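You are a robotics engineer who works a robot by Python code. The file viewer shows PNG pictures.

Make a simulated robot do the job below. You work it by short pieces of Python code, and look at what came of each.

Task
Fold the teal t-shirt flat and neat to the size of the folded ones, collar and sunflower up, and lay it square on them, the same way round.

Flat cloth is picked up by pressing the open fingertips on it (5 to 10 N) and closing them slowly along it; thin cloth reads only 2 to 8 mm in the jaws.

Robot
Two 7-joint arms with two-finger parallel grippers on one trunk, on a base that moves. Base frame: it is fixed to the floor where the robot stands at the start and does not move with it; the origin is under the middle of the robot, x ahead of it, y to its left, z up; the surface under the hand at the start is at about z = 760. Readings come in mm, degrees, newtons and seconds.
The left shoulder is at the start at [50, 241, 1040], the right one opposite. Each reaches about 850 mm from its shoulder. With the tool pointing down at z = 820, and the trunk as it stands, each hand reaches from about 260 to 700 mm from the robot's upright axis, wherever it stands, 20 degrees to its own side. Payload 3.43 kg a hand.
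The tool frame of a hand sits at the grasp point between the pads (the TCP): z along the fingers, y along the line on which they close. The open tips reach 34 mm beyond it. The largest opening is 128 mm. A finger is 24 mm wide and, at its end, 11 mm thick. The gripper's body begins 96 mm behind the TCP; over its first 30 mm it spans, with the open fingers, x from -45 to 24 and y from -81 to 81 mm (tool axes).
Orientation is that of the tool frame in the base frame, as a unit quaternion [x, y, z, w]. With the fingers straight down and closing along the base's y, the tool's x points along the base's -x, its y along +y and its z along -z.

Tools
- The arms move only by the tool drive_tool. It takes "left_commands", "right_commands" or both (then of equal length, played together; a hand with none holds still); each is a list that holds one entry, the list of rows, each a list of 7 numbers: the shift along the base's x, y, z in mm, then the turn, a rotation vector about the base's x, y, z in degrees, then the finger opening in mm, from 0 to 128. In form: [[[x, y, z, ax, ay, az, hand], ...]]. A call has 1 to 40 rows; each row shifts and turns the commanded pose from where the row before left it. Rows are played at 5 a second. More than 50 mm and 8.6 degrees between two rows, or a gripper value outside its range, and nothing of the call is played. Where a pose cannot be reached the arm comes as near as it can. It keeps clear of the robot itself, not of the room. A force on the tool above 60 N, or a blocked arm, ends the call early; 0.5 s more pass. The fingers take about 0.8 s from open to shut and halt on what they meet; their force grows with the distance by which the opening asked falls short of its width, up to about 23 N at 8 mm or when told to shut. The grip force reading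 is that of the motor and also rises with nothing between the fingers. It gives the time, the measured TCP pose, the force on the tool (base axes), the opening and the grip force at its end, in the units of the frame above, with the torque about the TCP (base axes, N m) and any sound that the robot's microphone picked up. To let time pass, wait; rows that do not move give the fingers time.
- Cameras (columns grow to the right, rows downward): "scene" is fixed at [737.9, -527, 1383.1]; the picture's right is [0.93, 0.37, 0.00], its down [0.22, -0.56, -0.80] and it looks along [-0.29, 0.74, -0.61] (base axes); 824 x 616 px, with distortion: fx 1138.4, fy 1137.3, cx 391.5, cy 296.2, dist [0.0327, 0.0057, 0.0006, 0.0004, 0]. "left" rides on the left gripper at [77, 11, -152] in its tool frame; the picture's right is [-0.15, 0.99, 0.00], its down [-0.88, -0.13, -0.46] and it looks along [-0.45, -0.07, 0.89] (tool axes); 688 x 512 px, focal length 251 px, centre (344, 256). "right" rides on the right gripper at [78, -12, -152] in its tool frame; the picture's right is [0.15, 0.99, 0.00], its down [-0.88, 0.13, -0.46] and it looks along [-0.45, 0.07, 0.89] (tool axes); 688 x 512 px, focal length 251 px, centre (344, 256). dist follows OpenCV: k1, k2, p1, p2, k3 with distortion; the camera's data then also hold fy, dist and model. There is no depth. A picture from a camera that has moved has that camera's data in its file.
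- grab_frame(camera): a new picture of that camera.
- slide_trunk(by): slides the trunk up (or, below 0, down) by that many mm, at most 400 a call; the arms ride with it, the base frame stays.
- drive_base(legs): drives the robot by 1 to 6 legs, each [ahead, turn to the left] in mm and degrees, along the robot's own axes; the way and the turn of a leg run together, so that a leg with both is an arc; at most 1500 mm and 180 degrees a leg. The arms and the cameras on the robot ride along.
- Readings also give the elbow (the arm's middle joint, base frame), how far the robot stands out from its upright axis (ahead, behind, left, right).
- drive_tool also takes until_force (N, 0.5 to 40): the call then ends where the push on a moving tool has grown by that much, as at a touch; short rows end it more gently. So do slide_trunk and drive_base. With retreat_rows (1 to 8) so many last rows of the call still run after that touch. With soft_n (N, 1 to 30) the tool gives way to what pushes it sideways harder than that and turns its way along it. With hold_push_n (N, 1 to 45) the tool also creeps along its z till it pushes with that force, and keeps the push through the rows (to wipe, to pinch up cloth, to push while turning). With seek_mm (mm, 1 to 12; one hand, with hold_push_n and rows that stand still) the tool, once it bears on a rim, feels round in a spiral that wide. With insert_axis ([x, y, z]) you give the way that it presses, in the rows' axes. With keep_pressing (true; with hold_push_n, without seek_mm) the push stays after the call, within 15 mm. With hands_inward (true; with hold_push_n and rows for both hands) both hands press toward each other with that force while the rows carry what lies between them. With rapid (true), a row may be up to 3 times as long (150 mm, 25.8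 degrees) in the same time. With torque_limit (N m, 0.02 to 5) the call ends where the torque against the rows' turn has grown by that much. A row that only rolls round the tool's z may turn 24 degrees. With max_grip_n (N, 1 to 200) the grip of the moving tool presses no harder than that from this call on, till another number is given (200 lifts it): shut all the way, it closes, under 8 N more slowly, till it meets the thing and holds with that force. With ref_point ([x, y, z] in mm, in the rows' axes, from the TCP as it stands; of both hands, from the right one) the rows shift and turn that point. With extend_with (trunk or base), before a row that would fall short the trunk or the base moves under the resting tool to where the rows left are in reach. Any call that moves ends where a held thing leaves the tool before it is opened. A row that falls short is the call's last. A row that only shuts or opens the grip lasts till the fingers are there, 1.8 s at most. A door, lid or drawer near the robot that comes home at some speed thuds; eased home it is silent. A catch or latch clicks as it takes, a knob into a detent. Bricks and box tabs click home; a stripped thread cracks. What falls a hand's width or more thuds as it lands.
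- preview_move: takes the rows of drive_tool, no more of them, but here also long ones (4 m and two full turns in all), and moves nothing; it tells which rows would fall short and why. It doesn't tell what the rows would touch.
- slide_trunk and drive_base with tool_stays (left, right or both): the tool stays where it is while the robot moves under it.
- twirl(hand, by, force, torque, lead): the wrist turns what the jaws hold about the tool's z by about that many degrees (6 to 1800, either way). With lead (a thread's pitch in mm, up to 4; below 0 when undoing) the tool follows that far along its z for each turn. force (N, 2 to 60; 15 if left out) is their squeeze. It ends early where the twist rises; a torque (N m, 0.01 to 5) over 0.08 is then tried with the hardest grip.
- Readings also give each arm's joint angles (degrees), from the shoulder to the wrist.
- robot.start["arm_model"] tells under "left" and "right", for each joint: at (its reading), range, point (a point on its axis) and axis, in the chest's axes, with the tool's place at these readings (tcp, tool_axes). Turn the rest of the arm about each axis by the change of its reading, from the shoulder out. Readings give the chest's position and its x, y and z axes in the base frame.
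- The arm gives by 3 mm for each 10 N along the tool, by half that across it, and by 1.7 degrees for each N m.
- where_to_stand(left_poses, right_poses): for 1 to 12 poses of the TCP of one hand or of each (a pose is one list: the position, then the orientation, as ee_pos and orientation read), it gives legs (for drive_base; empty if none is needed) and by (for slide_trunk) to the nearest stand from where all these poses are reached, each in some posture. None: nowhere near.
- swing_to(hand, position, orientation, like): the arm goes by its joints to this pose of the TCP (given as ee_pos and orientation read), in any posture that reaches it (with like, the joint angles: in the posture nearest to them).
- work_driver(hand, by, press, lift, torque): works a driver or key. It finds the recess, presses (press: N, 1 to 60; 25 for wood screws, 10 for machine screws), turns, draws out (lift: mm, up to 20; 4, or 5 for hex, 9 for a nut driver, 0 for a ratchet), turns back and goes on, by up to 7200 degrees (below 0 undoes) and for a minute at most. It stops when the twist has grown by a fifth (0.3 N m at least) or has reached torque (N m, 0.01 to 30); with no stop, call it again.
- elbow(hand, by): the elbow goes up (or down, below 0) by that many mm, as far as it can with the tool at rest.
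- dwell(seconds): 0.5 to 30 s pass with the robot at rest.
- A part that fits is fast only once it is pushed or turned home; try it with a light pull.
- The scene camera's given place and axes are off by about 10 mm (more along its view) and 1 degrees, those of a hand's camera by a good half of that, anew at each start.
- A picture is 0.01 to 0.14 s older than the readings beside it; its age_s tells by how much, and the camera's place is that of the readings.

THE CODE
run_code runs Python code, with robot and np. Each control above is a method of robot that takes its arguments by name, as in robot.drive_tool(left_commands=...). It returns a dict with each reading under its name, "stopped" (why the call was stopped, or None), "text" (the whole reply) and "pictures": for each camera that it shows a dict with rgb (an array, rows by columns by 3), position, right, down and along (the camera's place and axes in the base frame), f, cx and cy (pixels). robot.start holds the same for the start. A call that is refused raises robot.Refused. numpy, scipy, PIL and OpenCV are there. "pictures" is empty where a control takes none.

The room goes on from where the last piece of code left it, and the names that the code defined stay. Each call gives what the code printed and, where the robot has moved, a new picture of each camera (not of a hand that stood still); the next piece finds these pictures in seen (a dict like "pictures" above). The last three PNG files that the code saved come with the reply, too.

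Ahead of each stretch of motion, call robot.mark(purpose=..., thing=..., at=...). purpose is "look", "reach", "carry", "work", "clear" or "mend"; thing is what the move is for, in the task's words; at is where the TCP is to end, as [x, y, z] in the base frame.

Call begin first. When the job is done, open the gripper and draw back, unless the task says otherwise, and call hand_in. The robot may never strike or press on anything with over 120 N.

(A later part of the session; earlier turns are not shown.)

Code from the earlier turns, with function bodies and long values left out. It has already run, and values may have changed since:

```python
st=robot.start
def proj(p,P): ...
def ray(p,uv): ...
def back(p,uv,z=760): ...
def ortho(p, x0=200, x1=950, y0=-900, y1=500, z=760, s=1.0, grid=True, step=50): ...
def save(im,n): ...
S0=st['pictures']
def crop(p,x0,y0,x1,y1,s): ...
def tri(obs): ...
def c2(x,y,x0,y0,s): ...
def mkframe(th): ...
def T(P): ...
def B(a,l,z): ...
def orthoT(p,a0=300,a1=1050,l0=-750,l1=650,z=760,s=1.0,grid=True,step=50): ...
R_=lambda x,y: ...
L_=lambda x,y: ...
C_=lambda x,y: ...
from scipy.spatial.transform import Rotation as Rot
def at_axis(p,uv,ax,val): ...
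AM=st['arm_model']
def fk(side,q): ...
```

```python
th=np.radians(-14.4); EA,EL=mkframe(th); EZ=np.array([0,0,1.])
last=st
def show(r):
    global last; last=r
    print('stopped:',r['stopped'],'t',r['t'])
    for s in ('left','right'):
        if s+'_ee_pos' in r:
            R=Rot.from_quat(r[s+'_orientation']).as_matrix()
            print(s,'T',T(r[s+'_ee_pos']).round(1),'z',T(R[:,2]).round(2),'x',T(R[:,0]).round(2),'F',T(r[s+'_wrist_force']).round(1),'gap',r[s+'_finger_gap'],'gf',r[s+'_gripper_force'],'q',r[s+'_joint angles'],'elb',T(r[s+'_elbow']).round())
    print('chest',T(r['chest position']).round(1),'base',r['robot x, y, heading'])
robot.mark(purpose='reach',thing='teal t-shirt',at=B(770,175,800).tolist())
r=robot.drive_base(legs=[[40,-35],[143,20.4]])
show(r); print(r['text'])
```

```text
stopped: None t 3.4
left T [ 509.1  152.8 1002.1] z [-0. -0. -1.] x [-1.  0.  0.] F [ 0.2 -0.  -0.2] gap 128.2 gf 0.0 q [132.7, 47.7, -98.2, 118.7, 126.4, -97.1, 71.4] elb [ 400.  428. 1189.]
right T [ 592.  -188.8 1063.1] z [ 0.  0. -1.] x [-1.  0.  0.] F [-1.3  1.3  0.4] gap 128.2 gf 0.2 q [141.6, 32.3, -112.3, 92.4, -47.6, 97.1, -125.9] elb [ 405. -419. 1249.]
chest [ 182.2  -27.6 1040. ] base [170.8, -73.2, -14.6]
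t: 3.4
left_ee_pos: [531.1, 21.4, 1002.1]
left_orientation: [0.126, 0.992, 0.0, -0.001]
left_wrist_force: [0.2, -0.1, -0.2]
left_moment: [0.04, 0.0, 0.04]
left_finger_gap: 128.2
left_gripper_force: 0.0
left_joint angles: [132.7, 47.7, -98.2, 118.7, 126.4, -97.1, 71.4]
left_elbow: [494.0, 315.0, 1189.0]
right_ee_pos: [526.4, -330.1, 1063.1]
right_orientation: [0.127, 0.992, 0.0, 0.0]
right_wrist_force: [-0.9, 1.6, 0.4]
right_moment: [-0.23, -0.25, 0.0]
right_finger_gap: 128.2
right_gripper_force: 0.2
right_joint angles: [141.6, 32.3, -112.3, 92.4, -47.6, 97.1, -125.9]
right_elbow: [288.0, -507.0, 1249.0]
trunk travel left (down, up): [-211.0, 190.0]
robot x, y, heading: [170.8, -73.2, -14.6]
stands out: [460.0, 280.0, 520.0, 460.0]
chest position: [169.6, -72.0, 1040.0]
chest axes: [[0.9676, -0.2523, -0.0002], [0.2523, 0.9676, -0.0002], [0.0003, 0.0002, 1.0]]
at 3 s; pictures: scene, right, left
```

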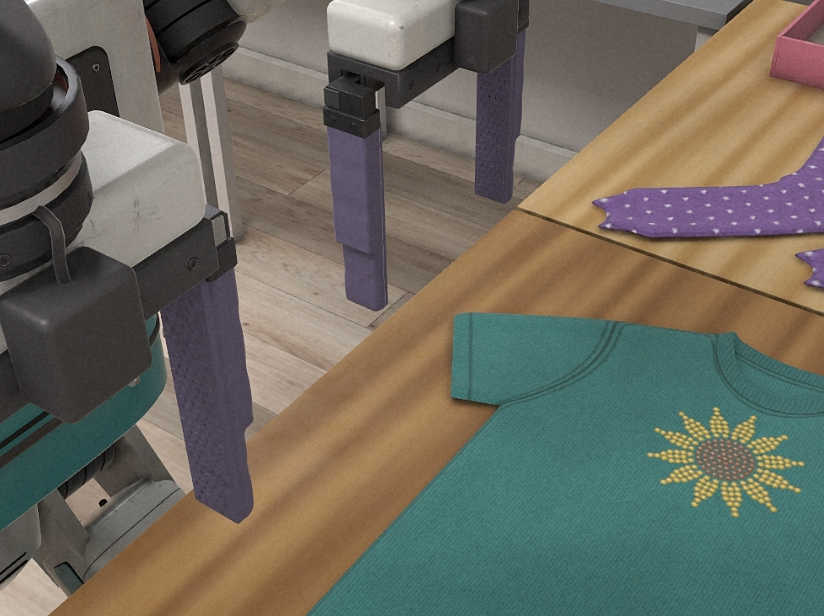

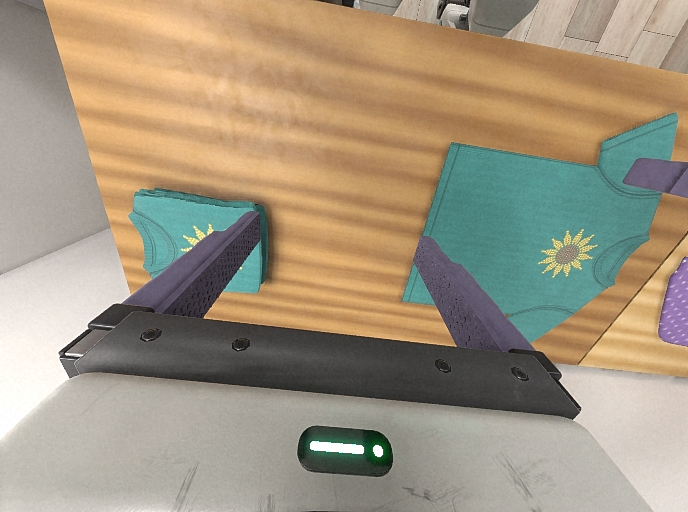

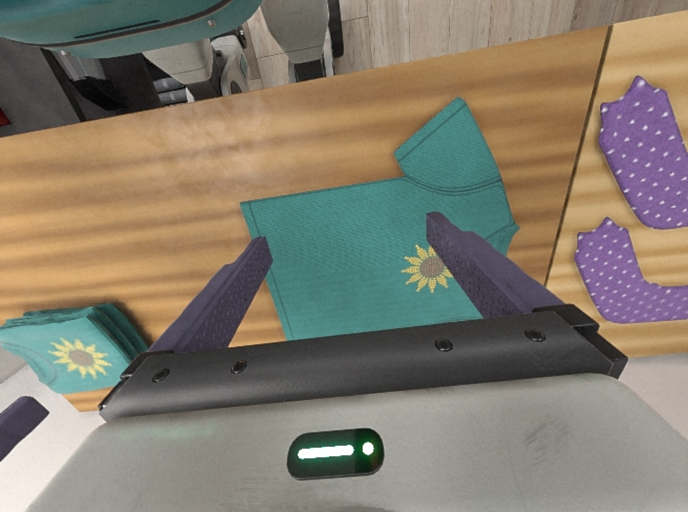

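```python
S1=dict(seen)
save(orthoT(S1['right'],370,1000,-100,500,z=762,s=2),'a.png')
save(orthoT(S1['left'],370,1000,-100,500,z=762,s=2),'b.png')
save(np.hstack([orthoT(S1['right'],600,900,-600,-280,z=808,s=2.2),orthoT(S1['left'],600,900,-600,-280,z=808,s=2.2)]),'c.png')
```

```text
at 3 s; pictures: a.png, b.png, c.png
```

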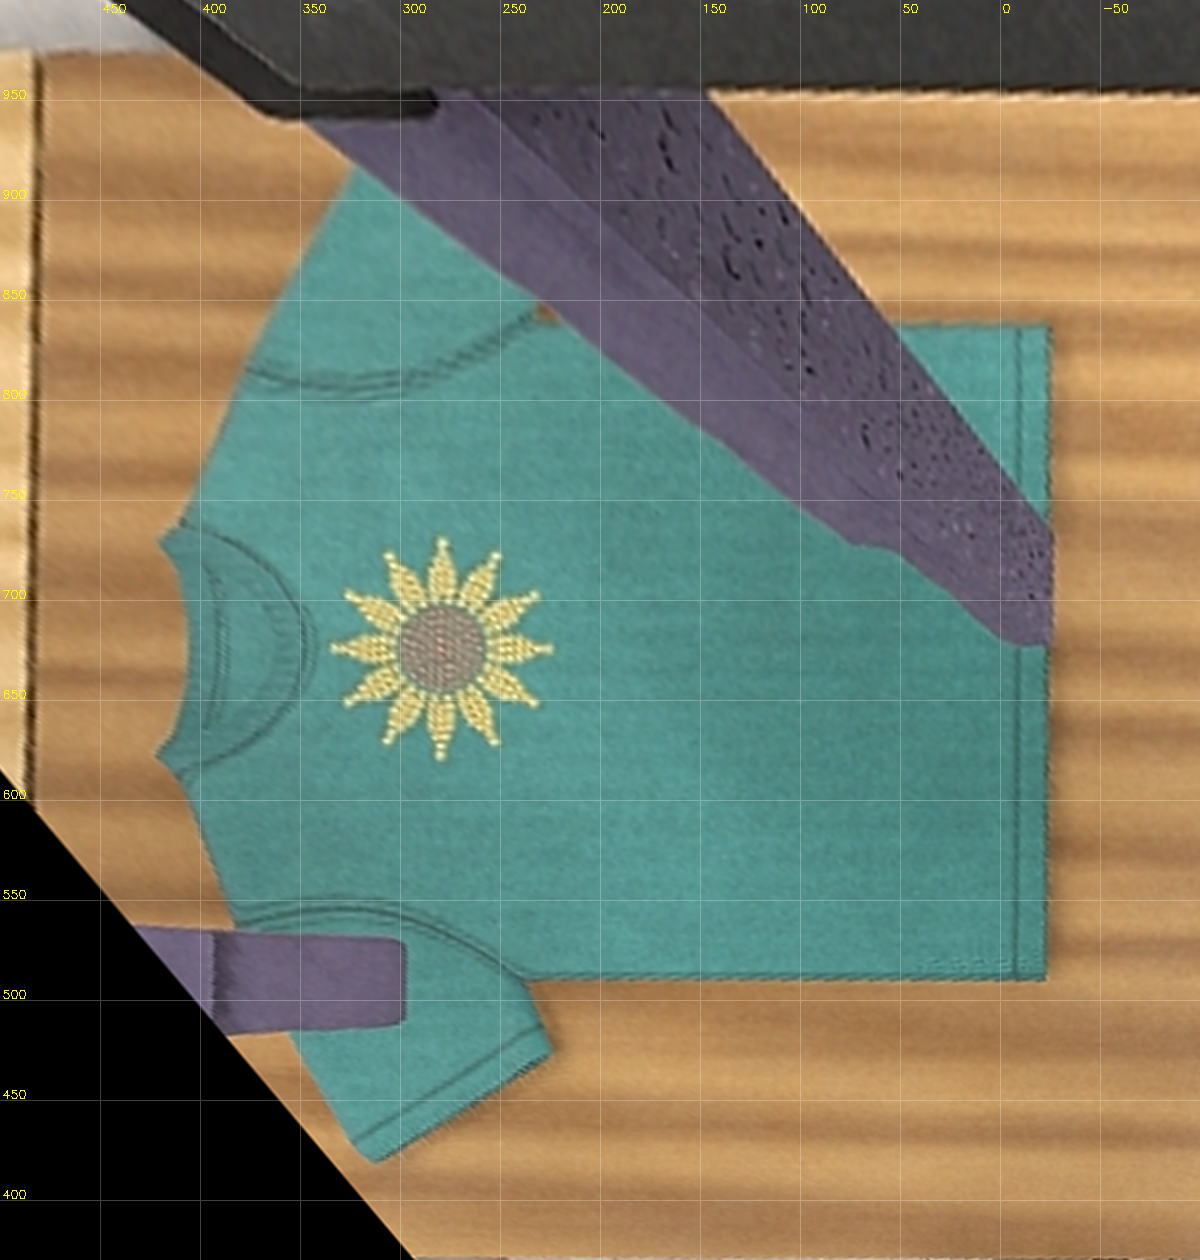

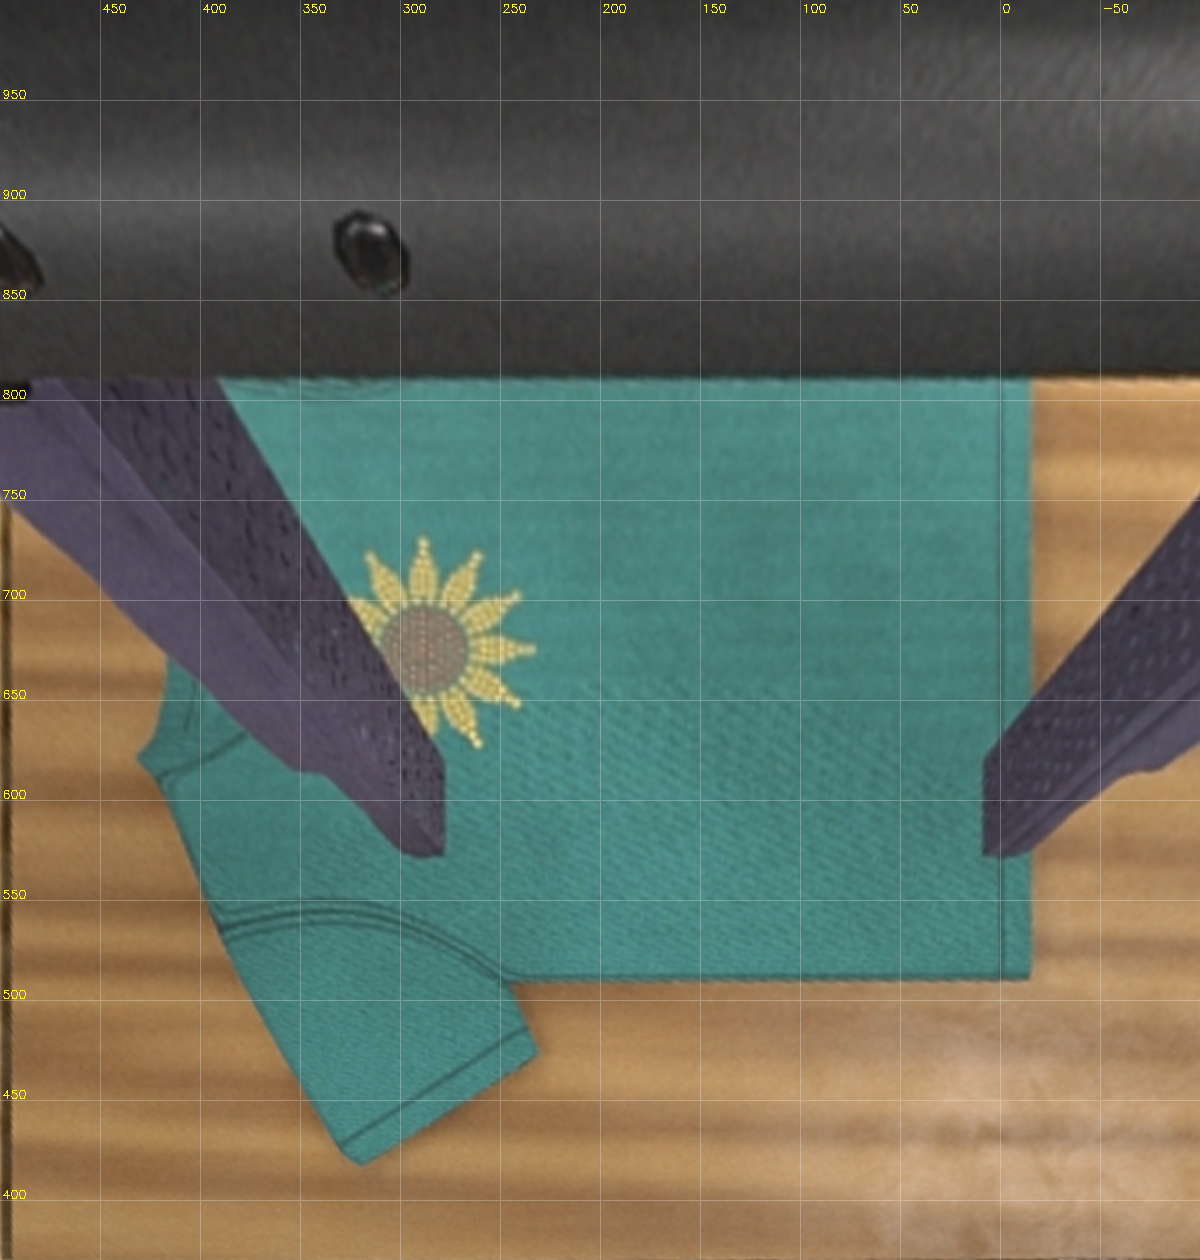

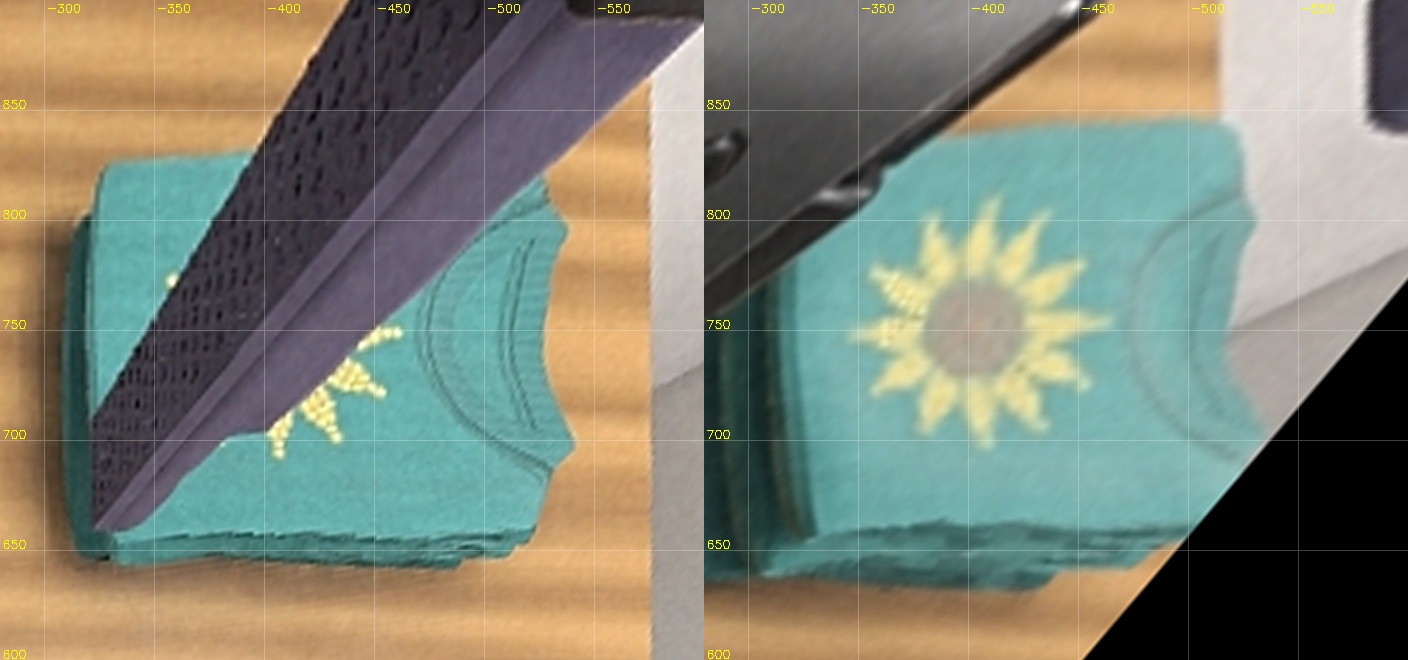

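```python
from scipy.spatial.transform import Slerp
from scipy.interpolate import CubicSpline, PchipInterpolator
RT=Rot.from_rotvec([0,0,th])
def ori(psi,pa=0,pl=0):
    """tool down, its x at angle psi (table frame); then leaned so that fingers point toward +a by pa, and toward +l by pl (deg)"""
    c,s=np.cos(np.radians(psi)),np.sin(np.radians(psi))
    x=np.array([c,s,0]); z=np.array([0,0,-1.]); R0=Rot.from_matrix(np.stack([x,np.cross(z,x),z],1))
    return RT*Rot.from_rotvec([np.radians(pl),0,0])*Rot.from_rotvec([0,-np.radians(pa),0])*R0
def cur(s): return np.array(last[s+'_ee_pos'],float),Rot.from_quat(last[s+'_orientation'])
TIP=34.
def tipT(s):
    P,R=cur(s); return T(P+R.apply([0,0,TIP]))
def pose(a,l,z,R,tip=True):
    P=B(a,l,z)
    return (P-R.apply([0,0,TIP]) if tip else P),R
def torows(s,poses,gaps,start=None):
    P0,R0=start or cur(s); rows=[]
    for (P,R),g in zip(poses,gaps):
        d=P-P0; rv=np.degrees((R*R0.inv()).as_rotvec())
        rows.append([*map(float,d),*map(float,rv),float(g)]); P0,R0=P,R
    return rows
def ease(n,k=1.0):
    u=np.arange(1,n+1)/n; return (1-k)*u+k*(0.5-0.5*np.cos(np.pi*u))
def path(s,way,n,g0=None,k=0.6,ts=None,start=None):
    """way: list of (a,l,z of the fingertips, R, gap). Smooth path from the present pose."""
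    P0,R0=start or cur(s)
    tips=[P0+R0.apply([0,0,TIP])]+[B(*w[:3]) for w in way]; Rs=[R0]+[w[3] for w in way]
    gs=[g0 if g0 is not None else way[0][4]]+[w[4] for w in way]
    tips=np.array(tips)
    if ts is None:
        d=np.linalg.norm(np.diff(tips,axis=0),axis=1)+1e-3; ts=np.r_[0,np.cumsum(d)]/d.sum()
    u=np.clip(ease(n,k),0,1); ts=np.array(ts,float); ts[-1]=1
    tp=PchipInterpolator(ts,tips)(u); RR=Slerp(ts,Rot.concatenate(Rs))(u); gg=np.interp(u,ts,gs)
    return [(tp[i]-RR[i].apply([0,0,TIP]),RR[i]) for i in range(n)],gg
def chk(rows):
    a=np.array(rows); return round(np.linalg.norm(a[:,:3],axis=1).max(),1),round(np.linalg.norm(a[:,3:6],axis=1).max(),1)
def prev(L=None,R=None):
    kw={}
    for s,w in (('left',L),('right',R)):
        if w: kw[s+'_commands']=[torows(s,[pose(*x[:4]) for x in w],[x[4] for x in w])]
    r=robot.preview_move(**kw); print(r['text']); return r
prev([(740,375,900,ori(90),56),(764,378,760,ori(90),56),(800,330,950,ori(90,15),56),(840,270,1110,ori(90,35),56),(660,230,930,ori(90,25),56),(515,215,765,ori(90,10),56)],
     [(740,-5,900,ori(90),56),(764,-3,760,ori(90),56),(800,-51,950,ori(90,15),56),(840,-111,1110,ori(90,35),56),(660,-151,930,ori(90,25),56),(515,-166,765,ori(90,10),56)])
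for s in ('left','right'):
    P,R=cur(s)
    for y in (-64,64):
        print(s,[proj(S1[s],P+R.apply([x,y,34])).round(1) for x in (12,-12)])
save(np.vstack([crop(S1['left'],230,190,470,290,5),crop(S1['right'],230,190,470,290,5)]),'a.png')
```

```text
every row is in reach
left [array([262.2, 234.3]), array([270.6, 260.4])]
left [array([423.7, 211.4]), array([423.8, 239.8])]
right [array([263.5, 211.2]), array([263.4, 239.8])]
right [array([425.7, 233.9]), array([417.3, 260.1])]
at 3 s; pictures: scene, a.png
```

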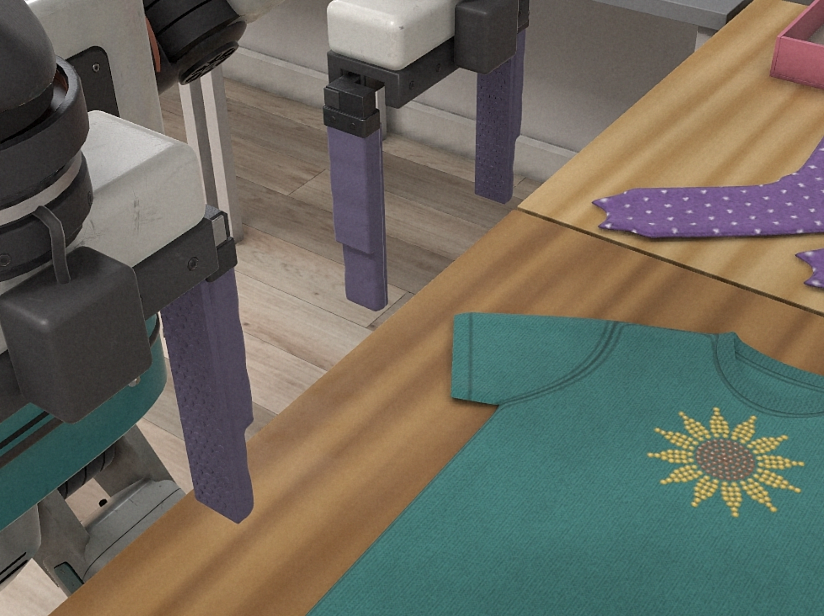

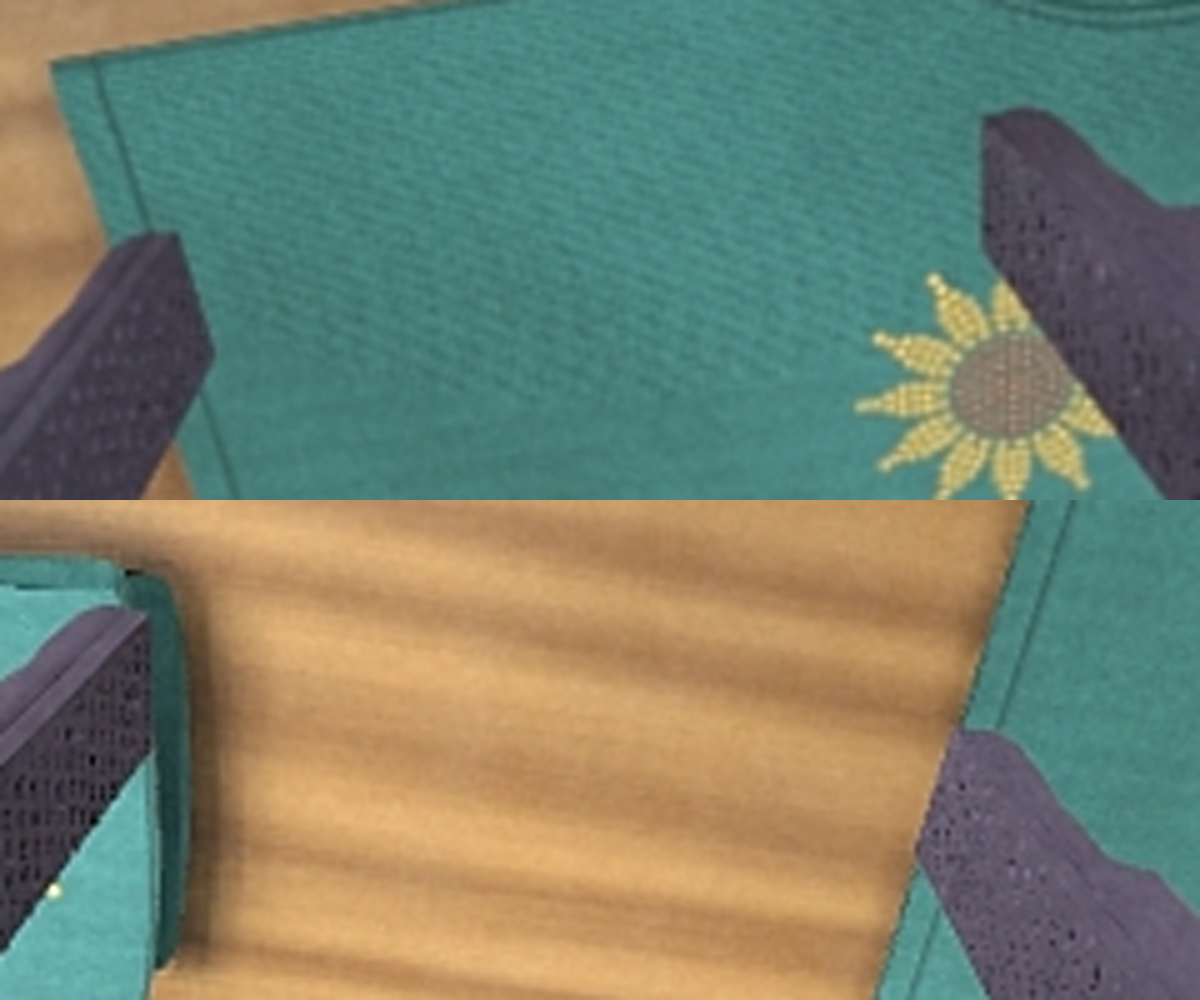

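```python
def go(L=None,R=None,n=15,k=0.6,gL=None,gR=None,tsL=None,tsR=None,hold=0,**kw):
    cmd={}
    for s,w,g,ts in (('left',L,gL,tsL),('right',R,gR,tsR)):
        if w:
            ps,gg=path(s,w,n,g0=g,k=k,ts=ts)
            rows=torows(s,ps,gg)+[[0,0,0,0,0,0,float(gg[-1])]]*hold
            print(s,'max step',chk(rows)); cmd[s+'_commands']=[rows]
    r=robot.drive_tool(**cmd,**kw); show(r); return r
robot.mark(purpose='reach',thing='teal t-shirt',at=B(764,378,794).tolist())
r=go(L=[(740,368,885,ori(90),56)],R=[(745,-12,885,ori(90),56)],n=15,gL=128,gR=128)
```

```text
left max step (np.float64(29.2), np.float64(8.0))
right max step (np.float64(24.6), np.float64(8.0))
stopped: None t 7.2
left T [740.1 368.7 919.3] z [ 0. -0. -1.] x [-0.  1. -0.] F [ 0.2 -1.4 -0.3] gap 55.1 gf 0.0 q [107.7, 47.5, -99.1, 62.8, 98.8, -98.8, -74.7] elb [ 449.  428. 1105.]
right T [745.1 -12.1 918.5] z [ 0.  0. -1.] x [0. 1. 0.] F [-2.1  0.6  0.2] gap 55.1 gf 0.1 q [114.9, -9.8, -123.7, 41.1, -45.7, 86.7, -48.3] elb [ 511. -201. 1158.]
chest [ 182.5  -27.8 1040. ] base [171.2, -73.3, -14.6]
at 7 s; pictures: scene, right, left
```

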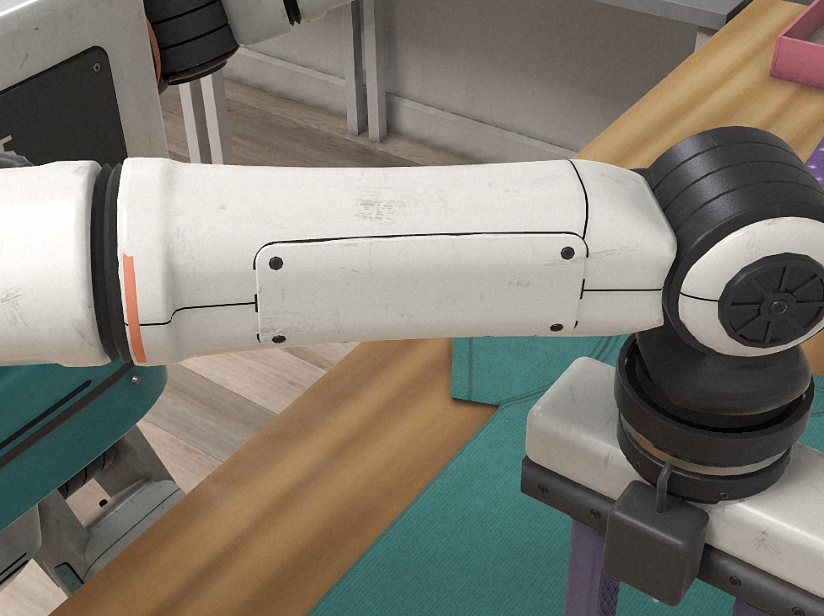

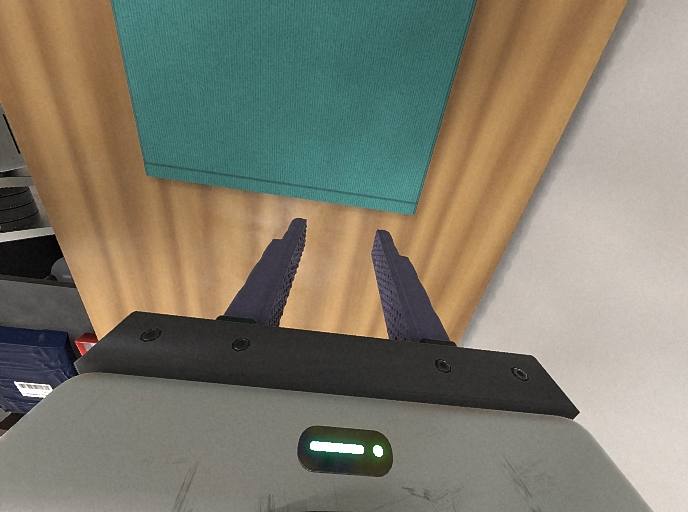

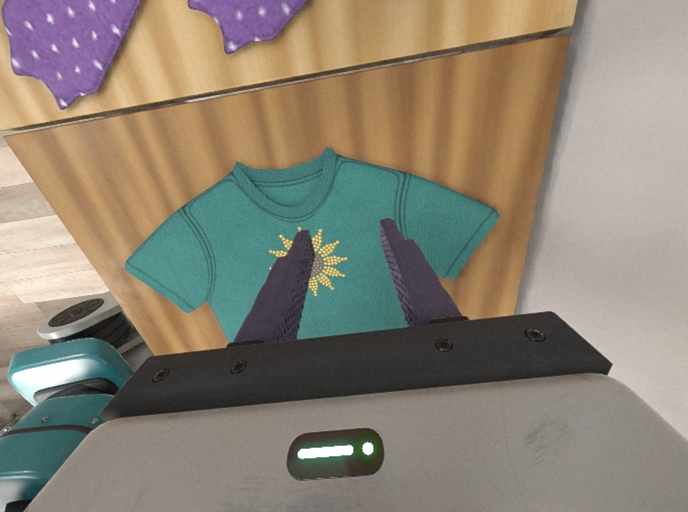

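```python
S2=dict(seen)
H=[]  # history of (pictures, readings)
save(orthoT(S2['left'],370,1000,150,550,z=762,s=2),'a.png')
save(orthoT(S2['right'],370,1000,-100,300,z=762,s=2),'b.png')
```

```text
at 7 s; pictures: a.png, b.png
```

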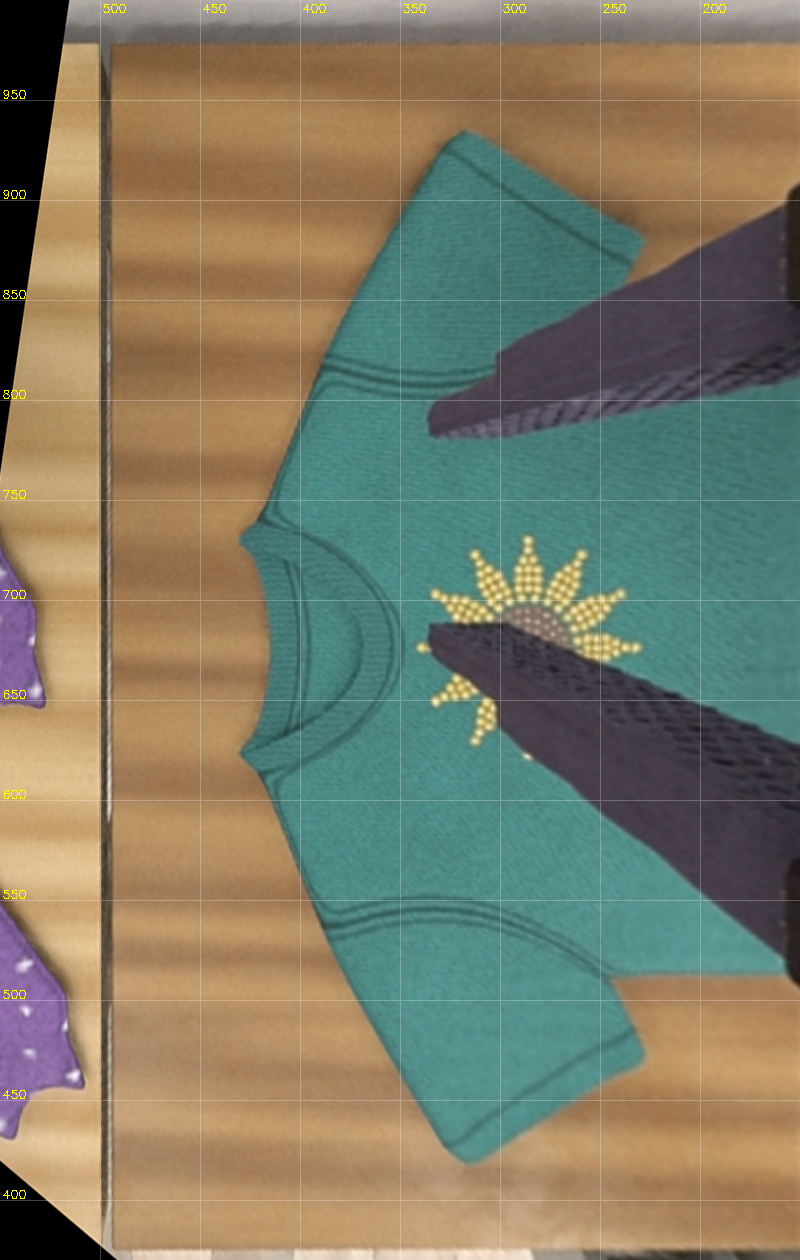

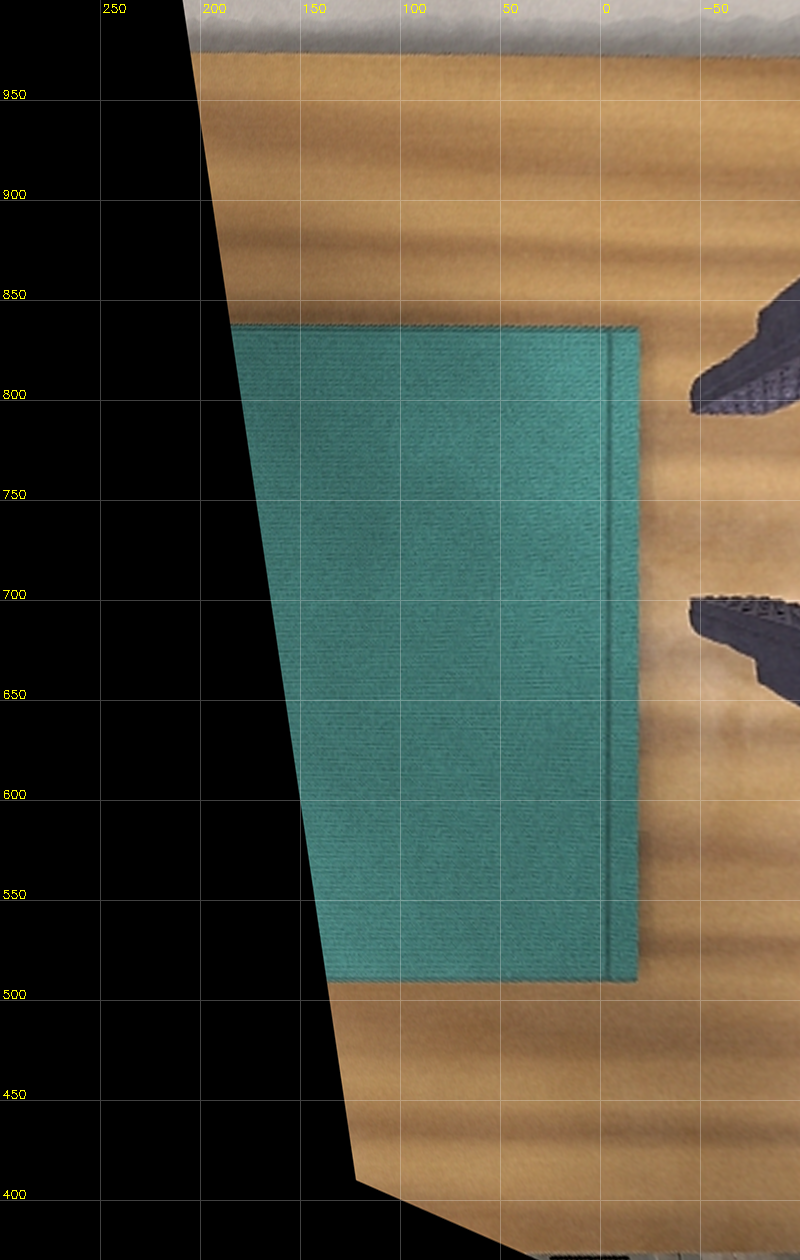

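```python
r=go(L=[(762,381,800,ori(90),56),(765,382,770,ori(90),56)],R=[(762,-4,800,ori(90),56),(764,-3,770,ori(90),56)],n=7)
z=lambda g:[0,0,0,0,0,0,g]
r=robot.drive_tool(left_commands=[[z(56)]*6],right_commands=[[z(56)]*6],hold_push_n=7); show(r); print(r['text']); print(tipT('left'),tipT('right'))
```

```text
left max step (np.float64(22.6), np.float64(0.1))
right max step (np.float64(22.2), np.float64(0.0))
stopped: None t 9.1
left T [764.7 381.3 804. ] z [ 0.  0. -1.] x [-0.  1.  0.] F [ 0.3 -1.9 -0.3] gap 55.1 gf 0.2 q [95.5, 44.9, -101.3, 56.1, 97.4, -86.0, -79.3] elb [ 467.  417. 1058.]
right T [764.   -3.5 804.2] z [ 0. -0. -1.] x [-0.  1. -0.] F [-0.5  1.   1.3] gap 55.1 gf 0.1 q [100.3, -13.0, -123.4, 34.1, -54.4, 79.8, -49.4] elb [ 527. -184. 1082.]
chest [ 182.5  -27.9 1039.6] base [171.2, -73.3, -14.6]
stopped: None t 10.5
left T [765.2 381.6 796.6] z [ 0.  0. -1.] x [-0.  1.  0.] F [-0.1  0.7  6.6] gap 55.1 gf 0.1 q [94.5, 44.7, -101.2, 55.6, 97.2, -85.3, -79.5] elb [ 468.  417. 1054.]
right T [764.3  -3.1 797.1] z [ 0.  0. -1.] x [-0.  1.  0.] F [-1.   0.9  2.8] gap 55.1 gf 0.1 q [99.4, -13.2, -123.6, 33.7, -54.7, 79.1, -49.5] elb [ 528. -183. 1078.]
chest [ 182.   -28.1 1039.7] base [171.2, -73.3, -14.6]
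t: 10.5
left_ee_pos: [836.1, 179.3, 796.6]
left_orientation: [0.79, 0.613, 0.001, 0.001]
left_wrist_force: [0.1, 0.7, 6.6]
left_mean force: [0.27, -0.22, 3.44]
left_moment: [0.08, 0.2, 0.03]
left_finger_gap: 55.1
left_gripper_force: 0.1
left_joint angles: [94.5, 44.7, -101.2, 55.6, 97.2, -85.3, -79.5]
left_elbow: [557.0, 287.0, 1054.0]
right_ee_pos: [739.5, -193.1, 797.1]
right_orientation: [0.79, 0.613, 0.001, 0.001]
right_wrist_force: [-0.8, 1.1, 2.8]
right_mean force: [-0.79, 1.08, 1.55]
right_moment: [-0.11, -0.24, 0.15]
right_finger_gap: 55.1
right_gripper_force: 0.1
right_joint angles: [99.4, -13.2, -123.6, 33.7, -54.7, 79.1, -49.5]
right_elbow: [466.0, -309.0, 1078.0]
left joints allow a turn about the tool's z of: [90.0, -250.0]
right joints allow a turn about the tool's z of: [220.0, -120.0]
trunk travel left (down, up): [-211.0, 190.0]
robot x, y, heading: [171.2, -73.3, -14.6]
stands out: [650.0, 280.0, 510.0, 300.0]
chest position: [169.3, -72.5, 1039.7]
chest axes: [[0.9678, -0.2519, 0.0006], [0.2519, 0.9678, 0.0003], [-0.0007, -0.0002, 1.0]]
[765.3376965  381.60864515 762.60013602] [764.38467711  -3.11516716 763.10013602]
at 10 s; pictures: scene, right, left
```

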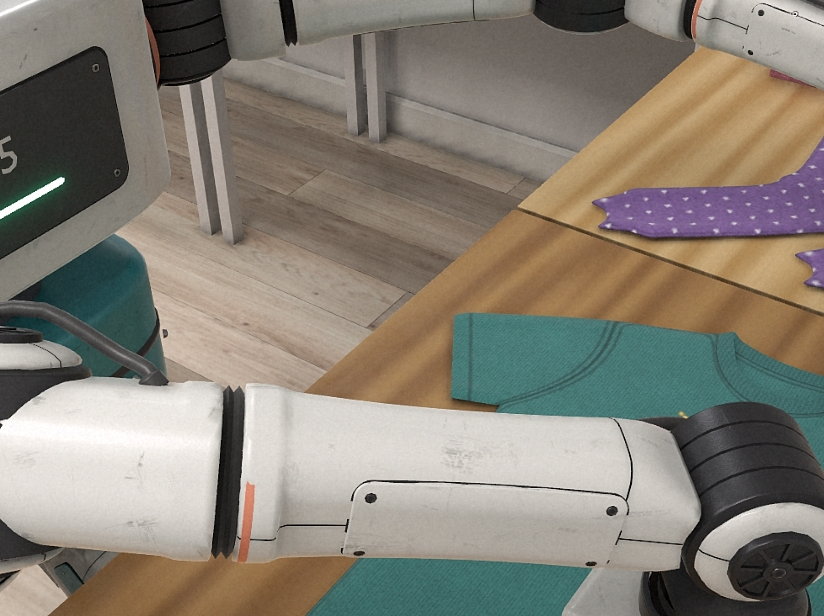

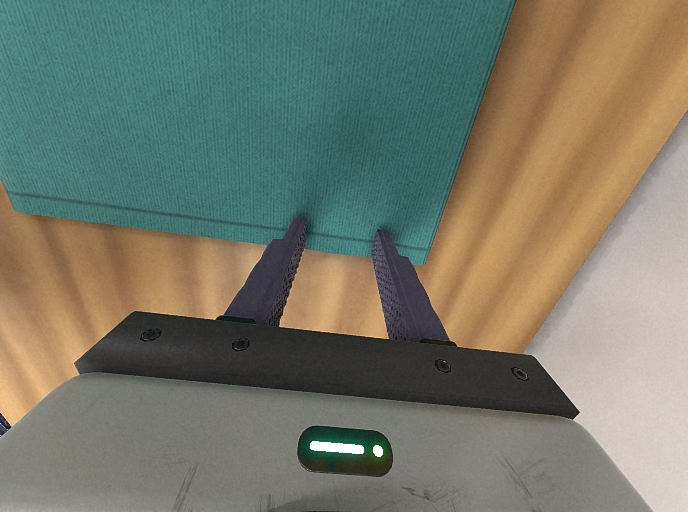

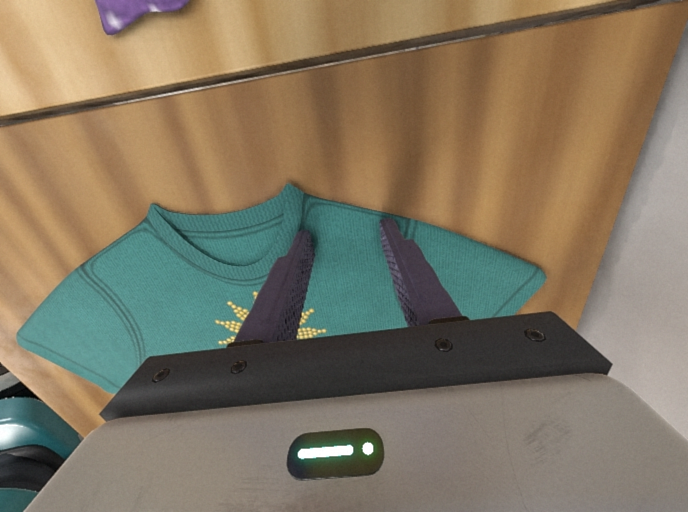

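```python
gs=[56]*4+[50,44,38,32,26,20,14,0,0,0]
rows=[z(g) for g in gs]
r=robot.drive_tool(left_commands=[rows],right_commands=[rows],hold_push_n=7); show(r); print(tipT('left'),tipT('right'))
```

```text
stopped: None t 18.6
left T [765.1 380.9 796.7] z [ 0. -0. -1.] x [ 0.  1. -0.] F [ 0.2 -0.3  6. ] gap 4.3 gf 22.7 q [94.2, 44.7, -100.6, 55.4, 97.0, -85.5, -79.7] elb [ 468.  417. 1053.]
right T [764.7  -3.3 796.5] z [ 0. -0. -1.] x [ 0.  1. -0.] F [-0.6  0.5  7.4] gap 6.5 gf 4.9 q [99.2, -13.4, -123.6, 33.2, -55.0, 79.3, -49.5] elb [ 528. -181. 1076.]
chest [ 181.7  -28.2 1039.6] base [171.2, -73.4, -14.6]
[765.11285694 380.84540648 762.70013597] [764.76179238  -3.42668307 762.50027194]
at 19 s; pictures: scene, right, left
```

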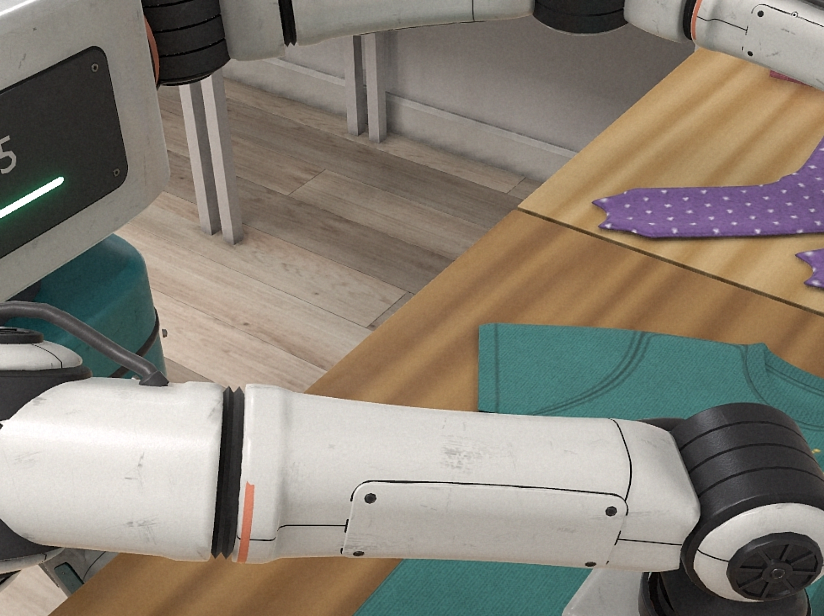

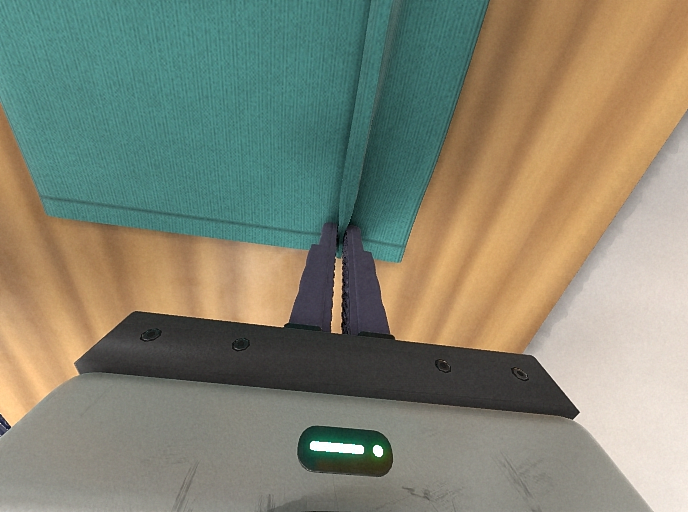

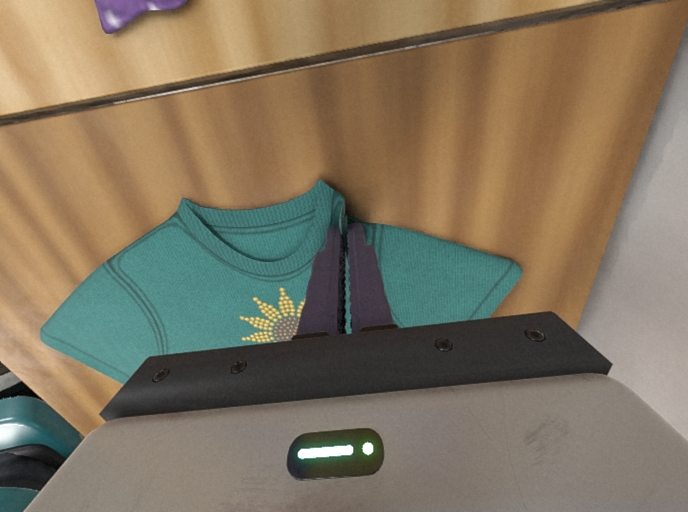

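```python
S3=dict(seen)
save(np.hstack([crop(S3['left'],290,160,410,300,5),crop(S3['right'],290,160,410,300,5)]),'a.png')
print(r['text'])
r=robot.dwell(seconds=0.5); show(r)
```

```text
t: 18.6
left_ee_pos: [835.8, 178.7, 796.7]
left_orientation: [0.791, 0.612, -0.001, 0.001]
left_wrist_force: [0.1, -0.3, 6.0]
left_mean force: [-0.25, -0.4, 6.87]
left_moment: [0.02, 0.11, -0.02]
left_finger_gap: 4.3
left_gripper_force: 22.7
left_joint angles: [94.2, 44.7, -100.6, 55.4, 97.0, -85.5, -79.7]
left_elbow: [557.0, 287.0, 1053.0]
right_ee_pos: [739.8, -193.4, 796.5]
right_orientation: [0.791, 0.612, 0.0, 0.002]
right_wrist_force: [-0.5, 0.6, 7.4]
right_mean force: [-0.62, 1.03, 6.74]
right_moment: [-0.27, -0.14, 0.02]
right_finger_gap: 6.5
right_gripper_force: 4.9
right_joint angles: [99.2, -13.4, -123.6, 33.2, -55.0, 79.3, -49.5]
right_elbow: [466.0, -307.0, 1076.0]
left joints allow a turn about the tool's z of: [90.0, -250.0]
right joints allow a turn about the tool's z of: [220.0, -120.0]
trunk travel left (down, up): [-211.0, 190.0]
robot x, y, heading: [171.2, -73.4, -14.6]
stands out: [650.0, 280.0, 510.0, 300.0]
chest position: [169.0, -72.5, 1039.6]
chest axes: [[0.9677, -0.2519, 0.0012], [0.2519, 0.9677, 0.0005], [-0.0013, -0.0002, 1.0]]
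stopped: None t 19.1
left T [765.1 380.9 796.7] z [ 0. -0. -1.] x [ 0.  1. -0.] F [ 0.1 -0.3  6.1] gap 4.3 gf 23.0 q [94.2, 44.7, -100.6, 55.4, 97.0, -85.5, -79.7] elb [ 468.  417. 1053.]
right T [764.7  -3.3 796.5] z [ 0. -0. -1.] x [ 0.  1. -0.] F [-0.7  0.6  6.9] gap 6.5 gf 4.4 q [99.2, -13.4, -123.6, 33.2, -55.0, 79.3, -49.5] elb [ 528. -181. 1076.]
chest [ 181.8  -28.2 1039.6] base [171.2, -73.4, -14.6]
at 19 s; pictures: scene, a.png
```

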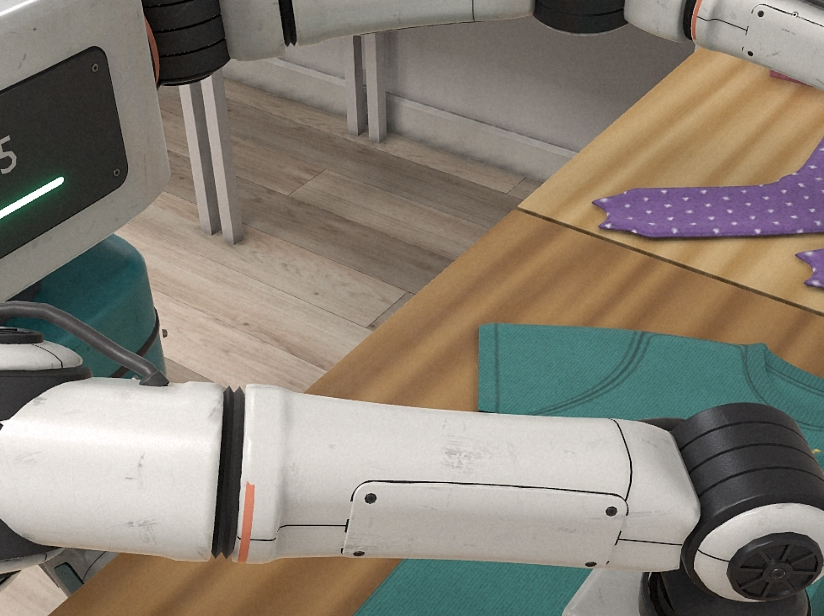

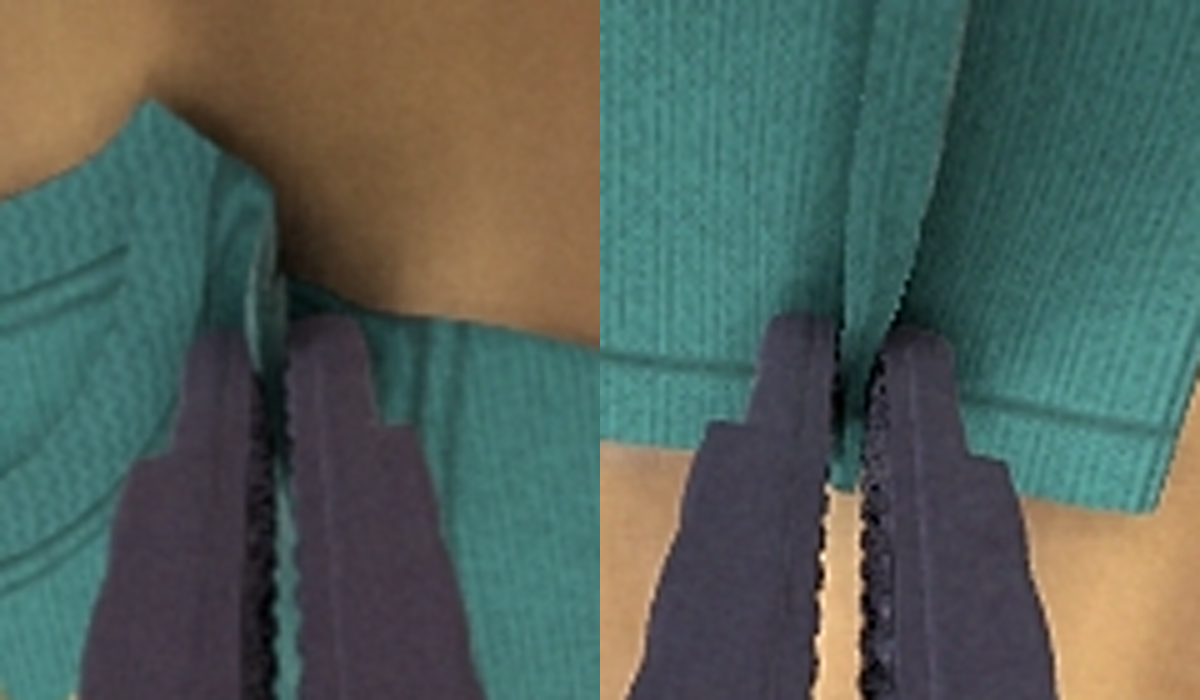

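```python
robot.mark(purpose='work',thing='teal t-shirt',at=B(510,215,800).tolist())
r=robot.drive_tool(left_commands=[[z(0)]*2],right_commands=[[z(0)]*2]); show(r)
if r['right_gripper_force']>15:
    r=go(L=[(785,376,850,ori(90,6),0)],R=[(785,-12,850,ori(90,6),0)],n=6)
```

```text
stopped: None t 19.6
left T [765.1 380.9 796.7] z [ 0. -0. -1.] x [ 0.  1. -0.] F [ 0.1 -0.3  6. ] gap 4.3 gf 23.1 q [94.2, 44.7, -100.6, 55.4, 97.0, -85.5, -79.7] elb [ 468.  417. 1053.]
right T [764.7  -3.3 796.5] z [ 0. -0. -1.] x [ 0.  1. -0.] F [-0.7  0.6  6.9] gap 6.5 gf 4.7 q [99.2, -13.4, -123.6, 33.2, -55.0, 79.3, -49.5] elb [ 528. -181. 1076.]
chest [ 181.8  -28.2 1039.6] base [171.2, -73.4, -14.6]
at 20 s; pictures: scene
```

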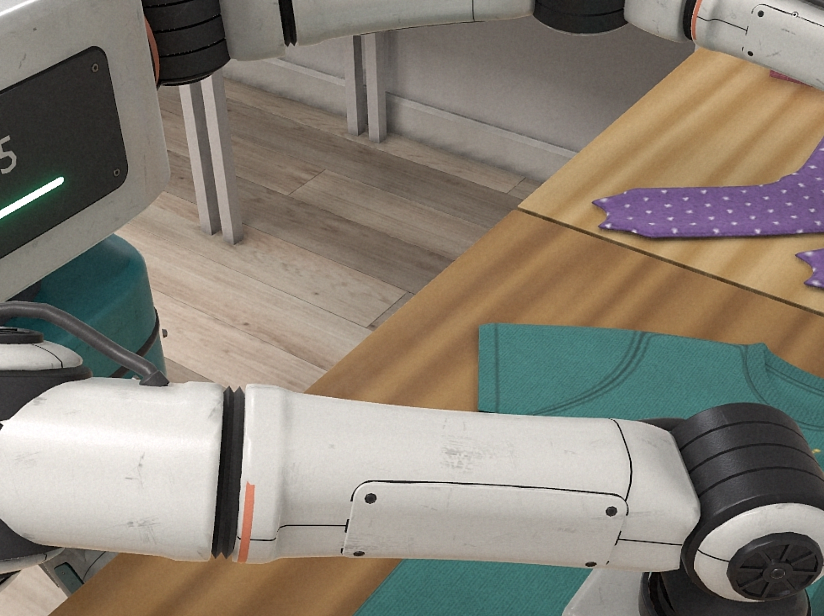

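```python
robot.mark(purpose='reach',thing='teal t-shirt',at=last['right_ee_pos'])
r=robot.drive_tool(right_commands=[[z(0)]*3],max_grip_n=200); show(r); print(r['text'][:600])
```

```text
stopped: None t 20.3
left T [765.1 380.9 796.7] z [ 0. -0. -1.] x [ 0.  1. -0.] F [ 0.1 -0.3  6.1] gap 4.3 gf 22.7 q [94.2, 44.7, -100.6, 55.4, 97.0, -85.5, -79.7] elb [ 468.  417. 1053.]
right T [764.7  -3.3 796.5] z [ 0. -0. -1.] x [ 0.  1. -0.] F [-0.6  0.5  6.9] gap 6.5 gf 4.4 q [99.2, -13.4, -123.6, 33.2, -55.0, 79.3, -49.5] elb [ 528. -181. 1076.]
chest [ 181.8  -28.2 1039.6] base [171.2, -73.4, -14.6]
t: 20.3
left_ee_pos: [835.8, 178.7, 796.7]
left_orientation: [0.791, 0.612, -0.001, 0.001]
left_wrist_force: [0.0, -0.3, 6.1]
left_mean force: [0.04, -0.29, 6.07]
left_moment: [0.03, 0.11, -0.03]
left_finger_gap: 4.3
left_gripper_force: 22.7
left_joint angles: [94.2, 44.7, -100.6, 55.4, 97.0, -85.5, -79.7]
left_elbow: [557.0, 287.0, 1053.0]
right_ee_pos: [739.8, -193.4, 796.5]
right_orientation: [0.791, 0.612, 0.0, 0.002]
right_wrist_force: [-0.5, 0.6, 6.9]
right_mean force: [-0.49, 0.64, 6.94]
right_moment: [-0.25, -0.16, 0.02]
right_finger_gap: 6.5
right_gripper_force: 4.4
right_joint angles
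at 20 s; pictures: scene
```

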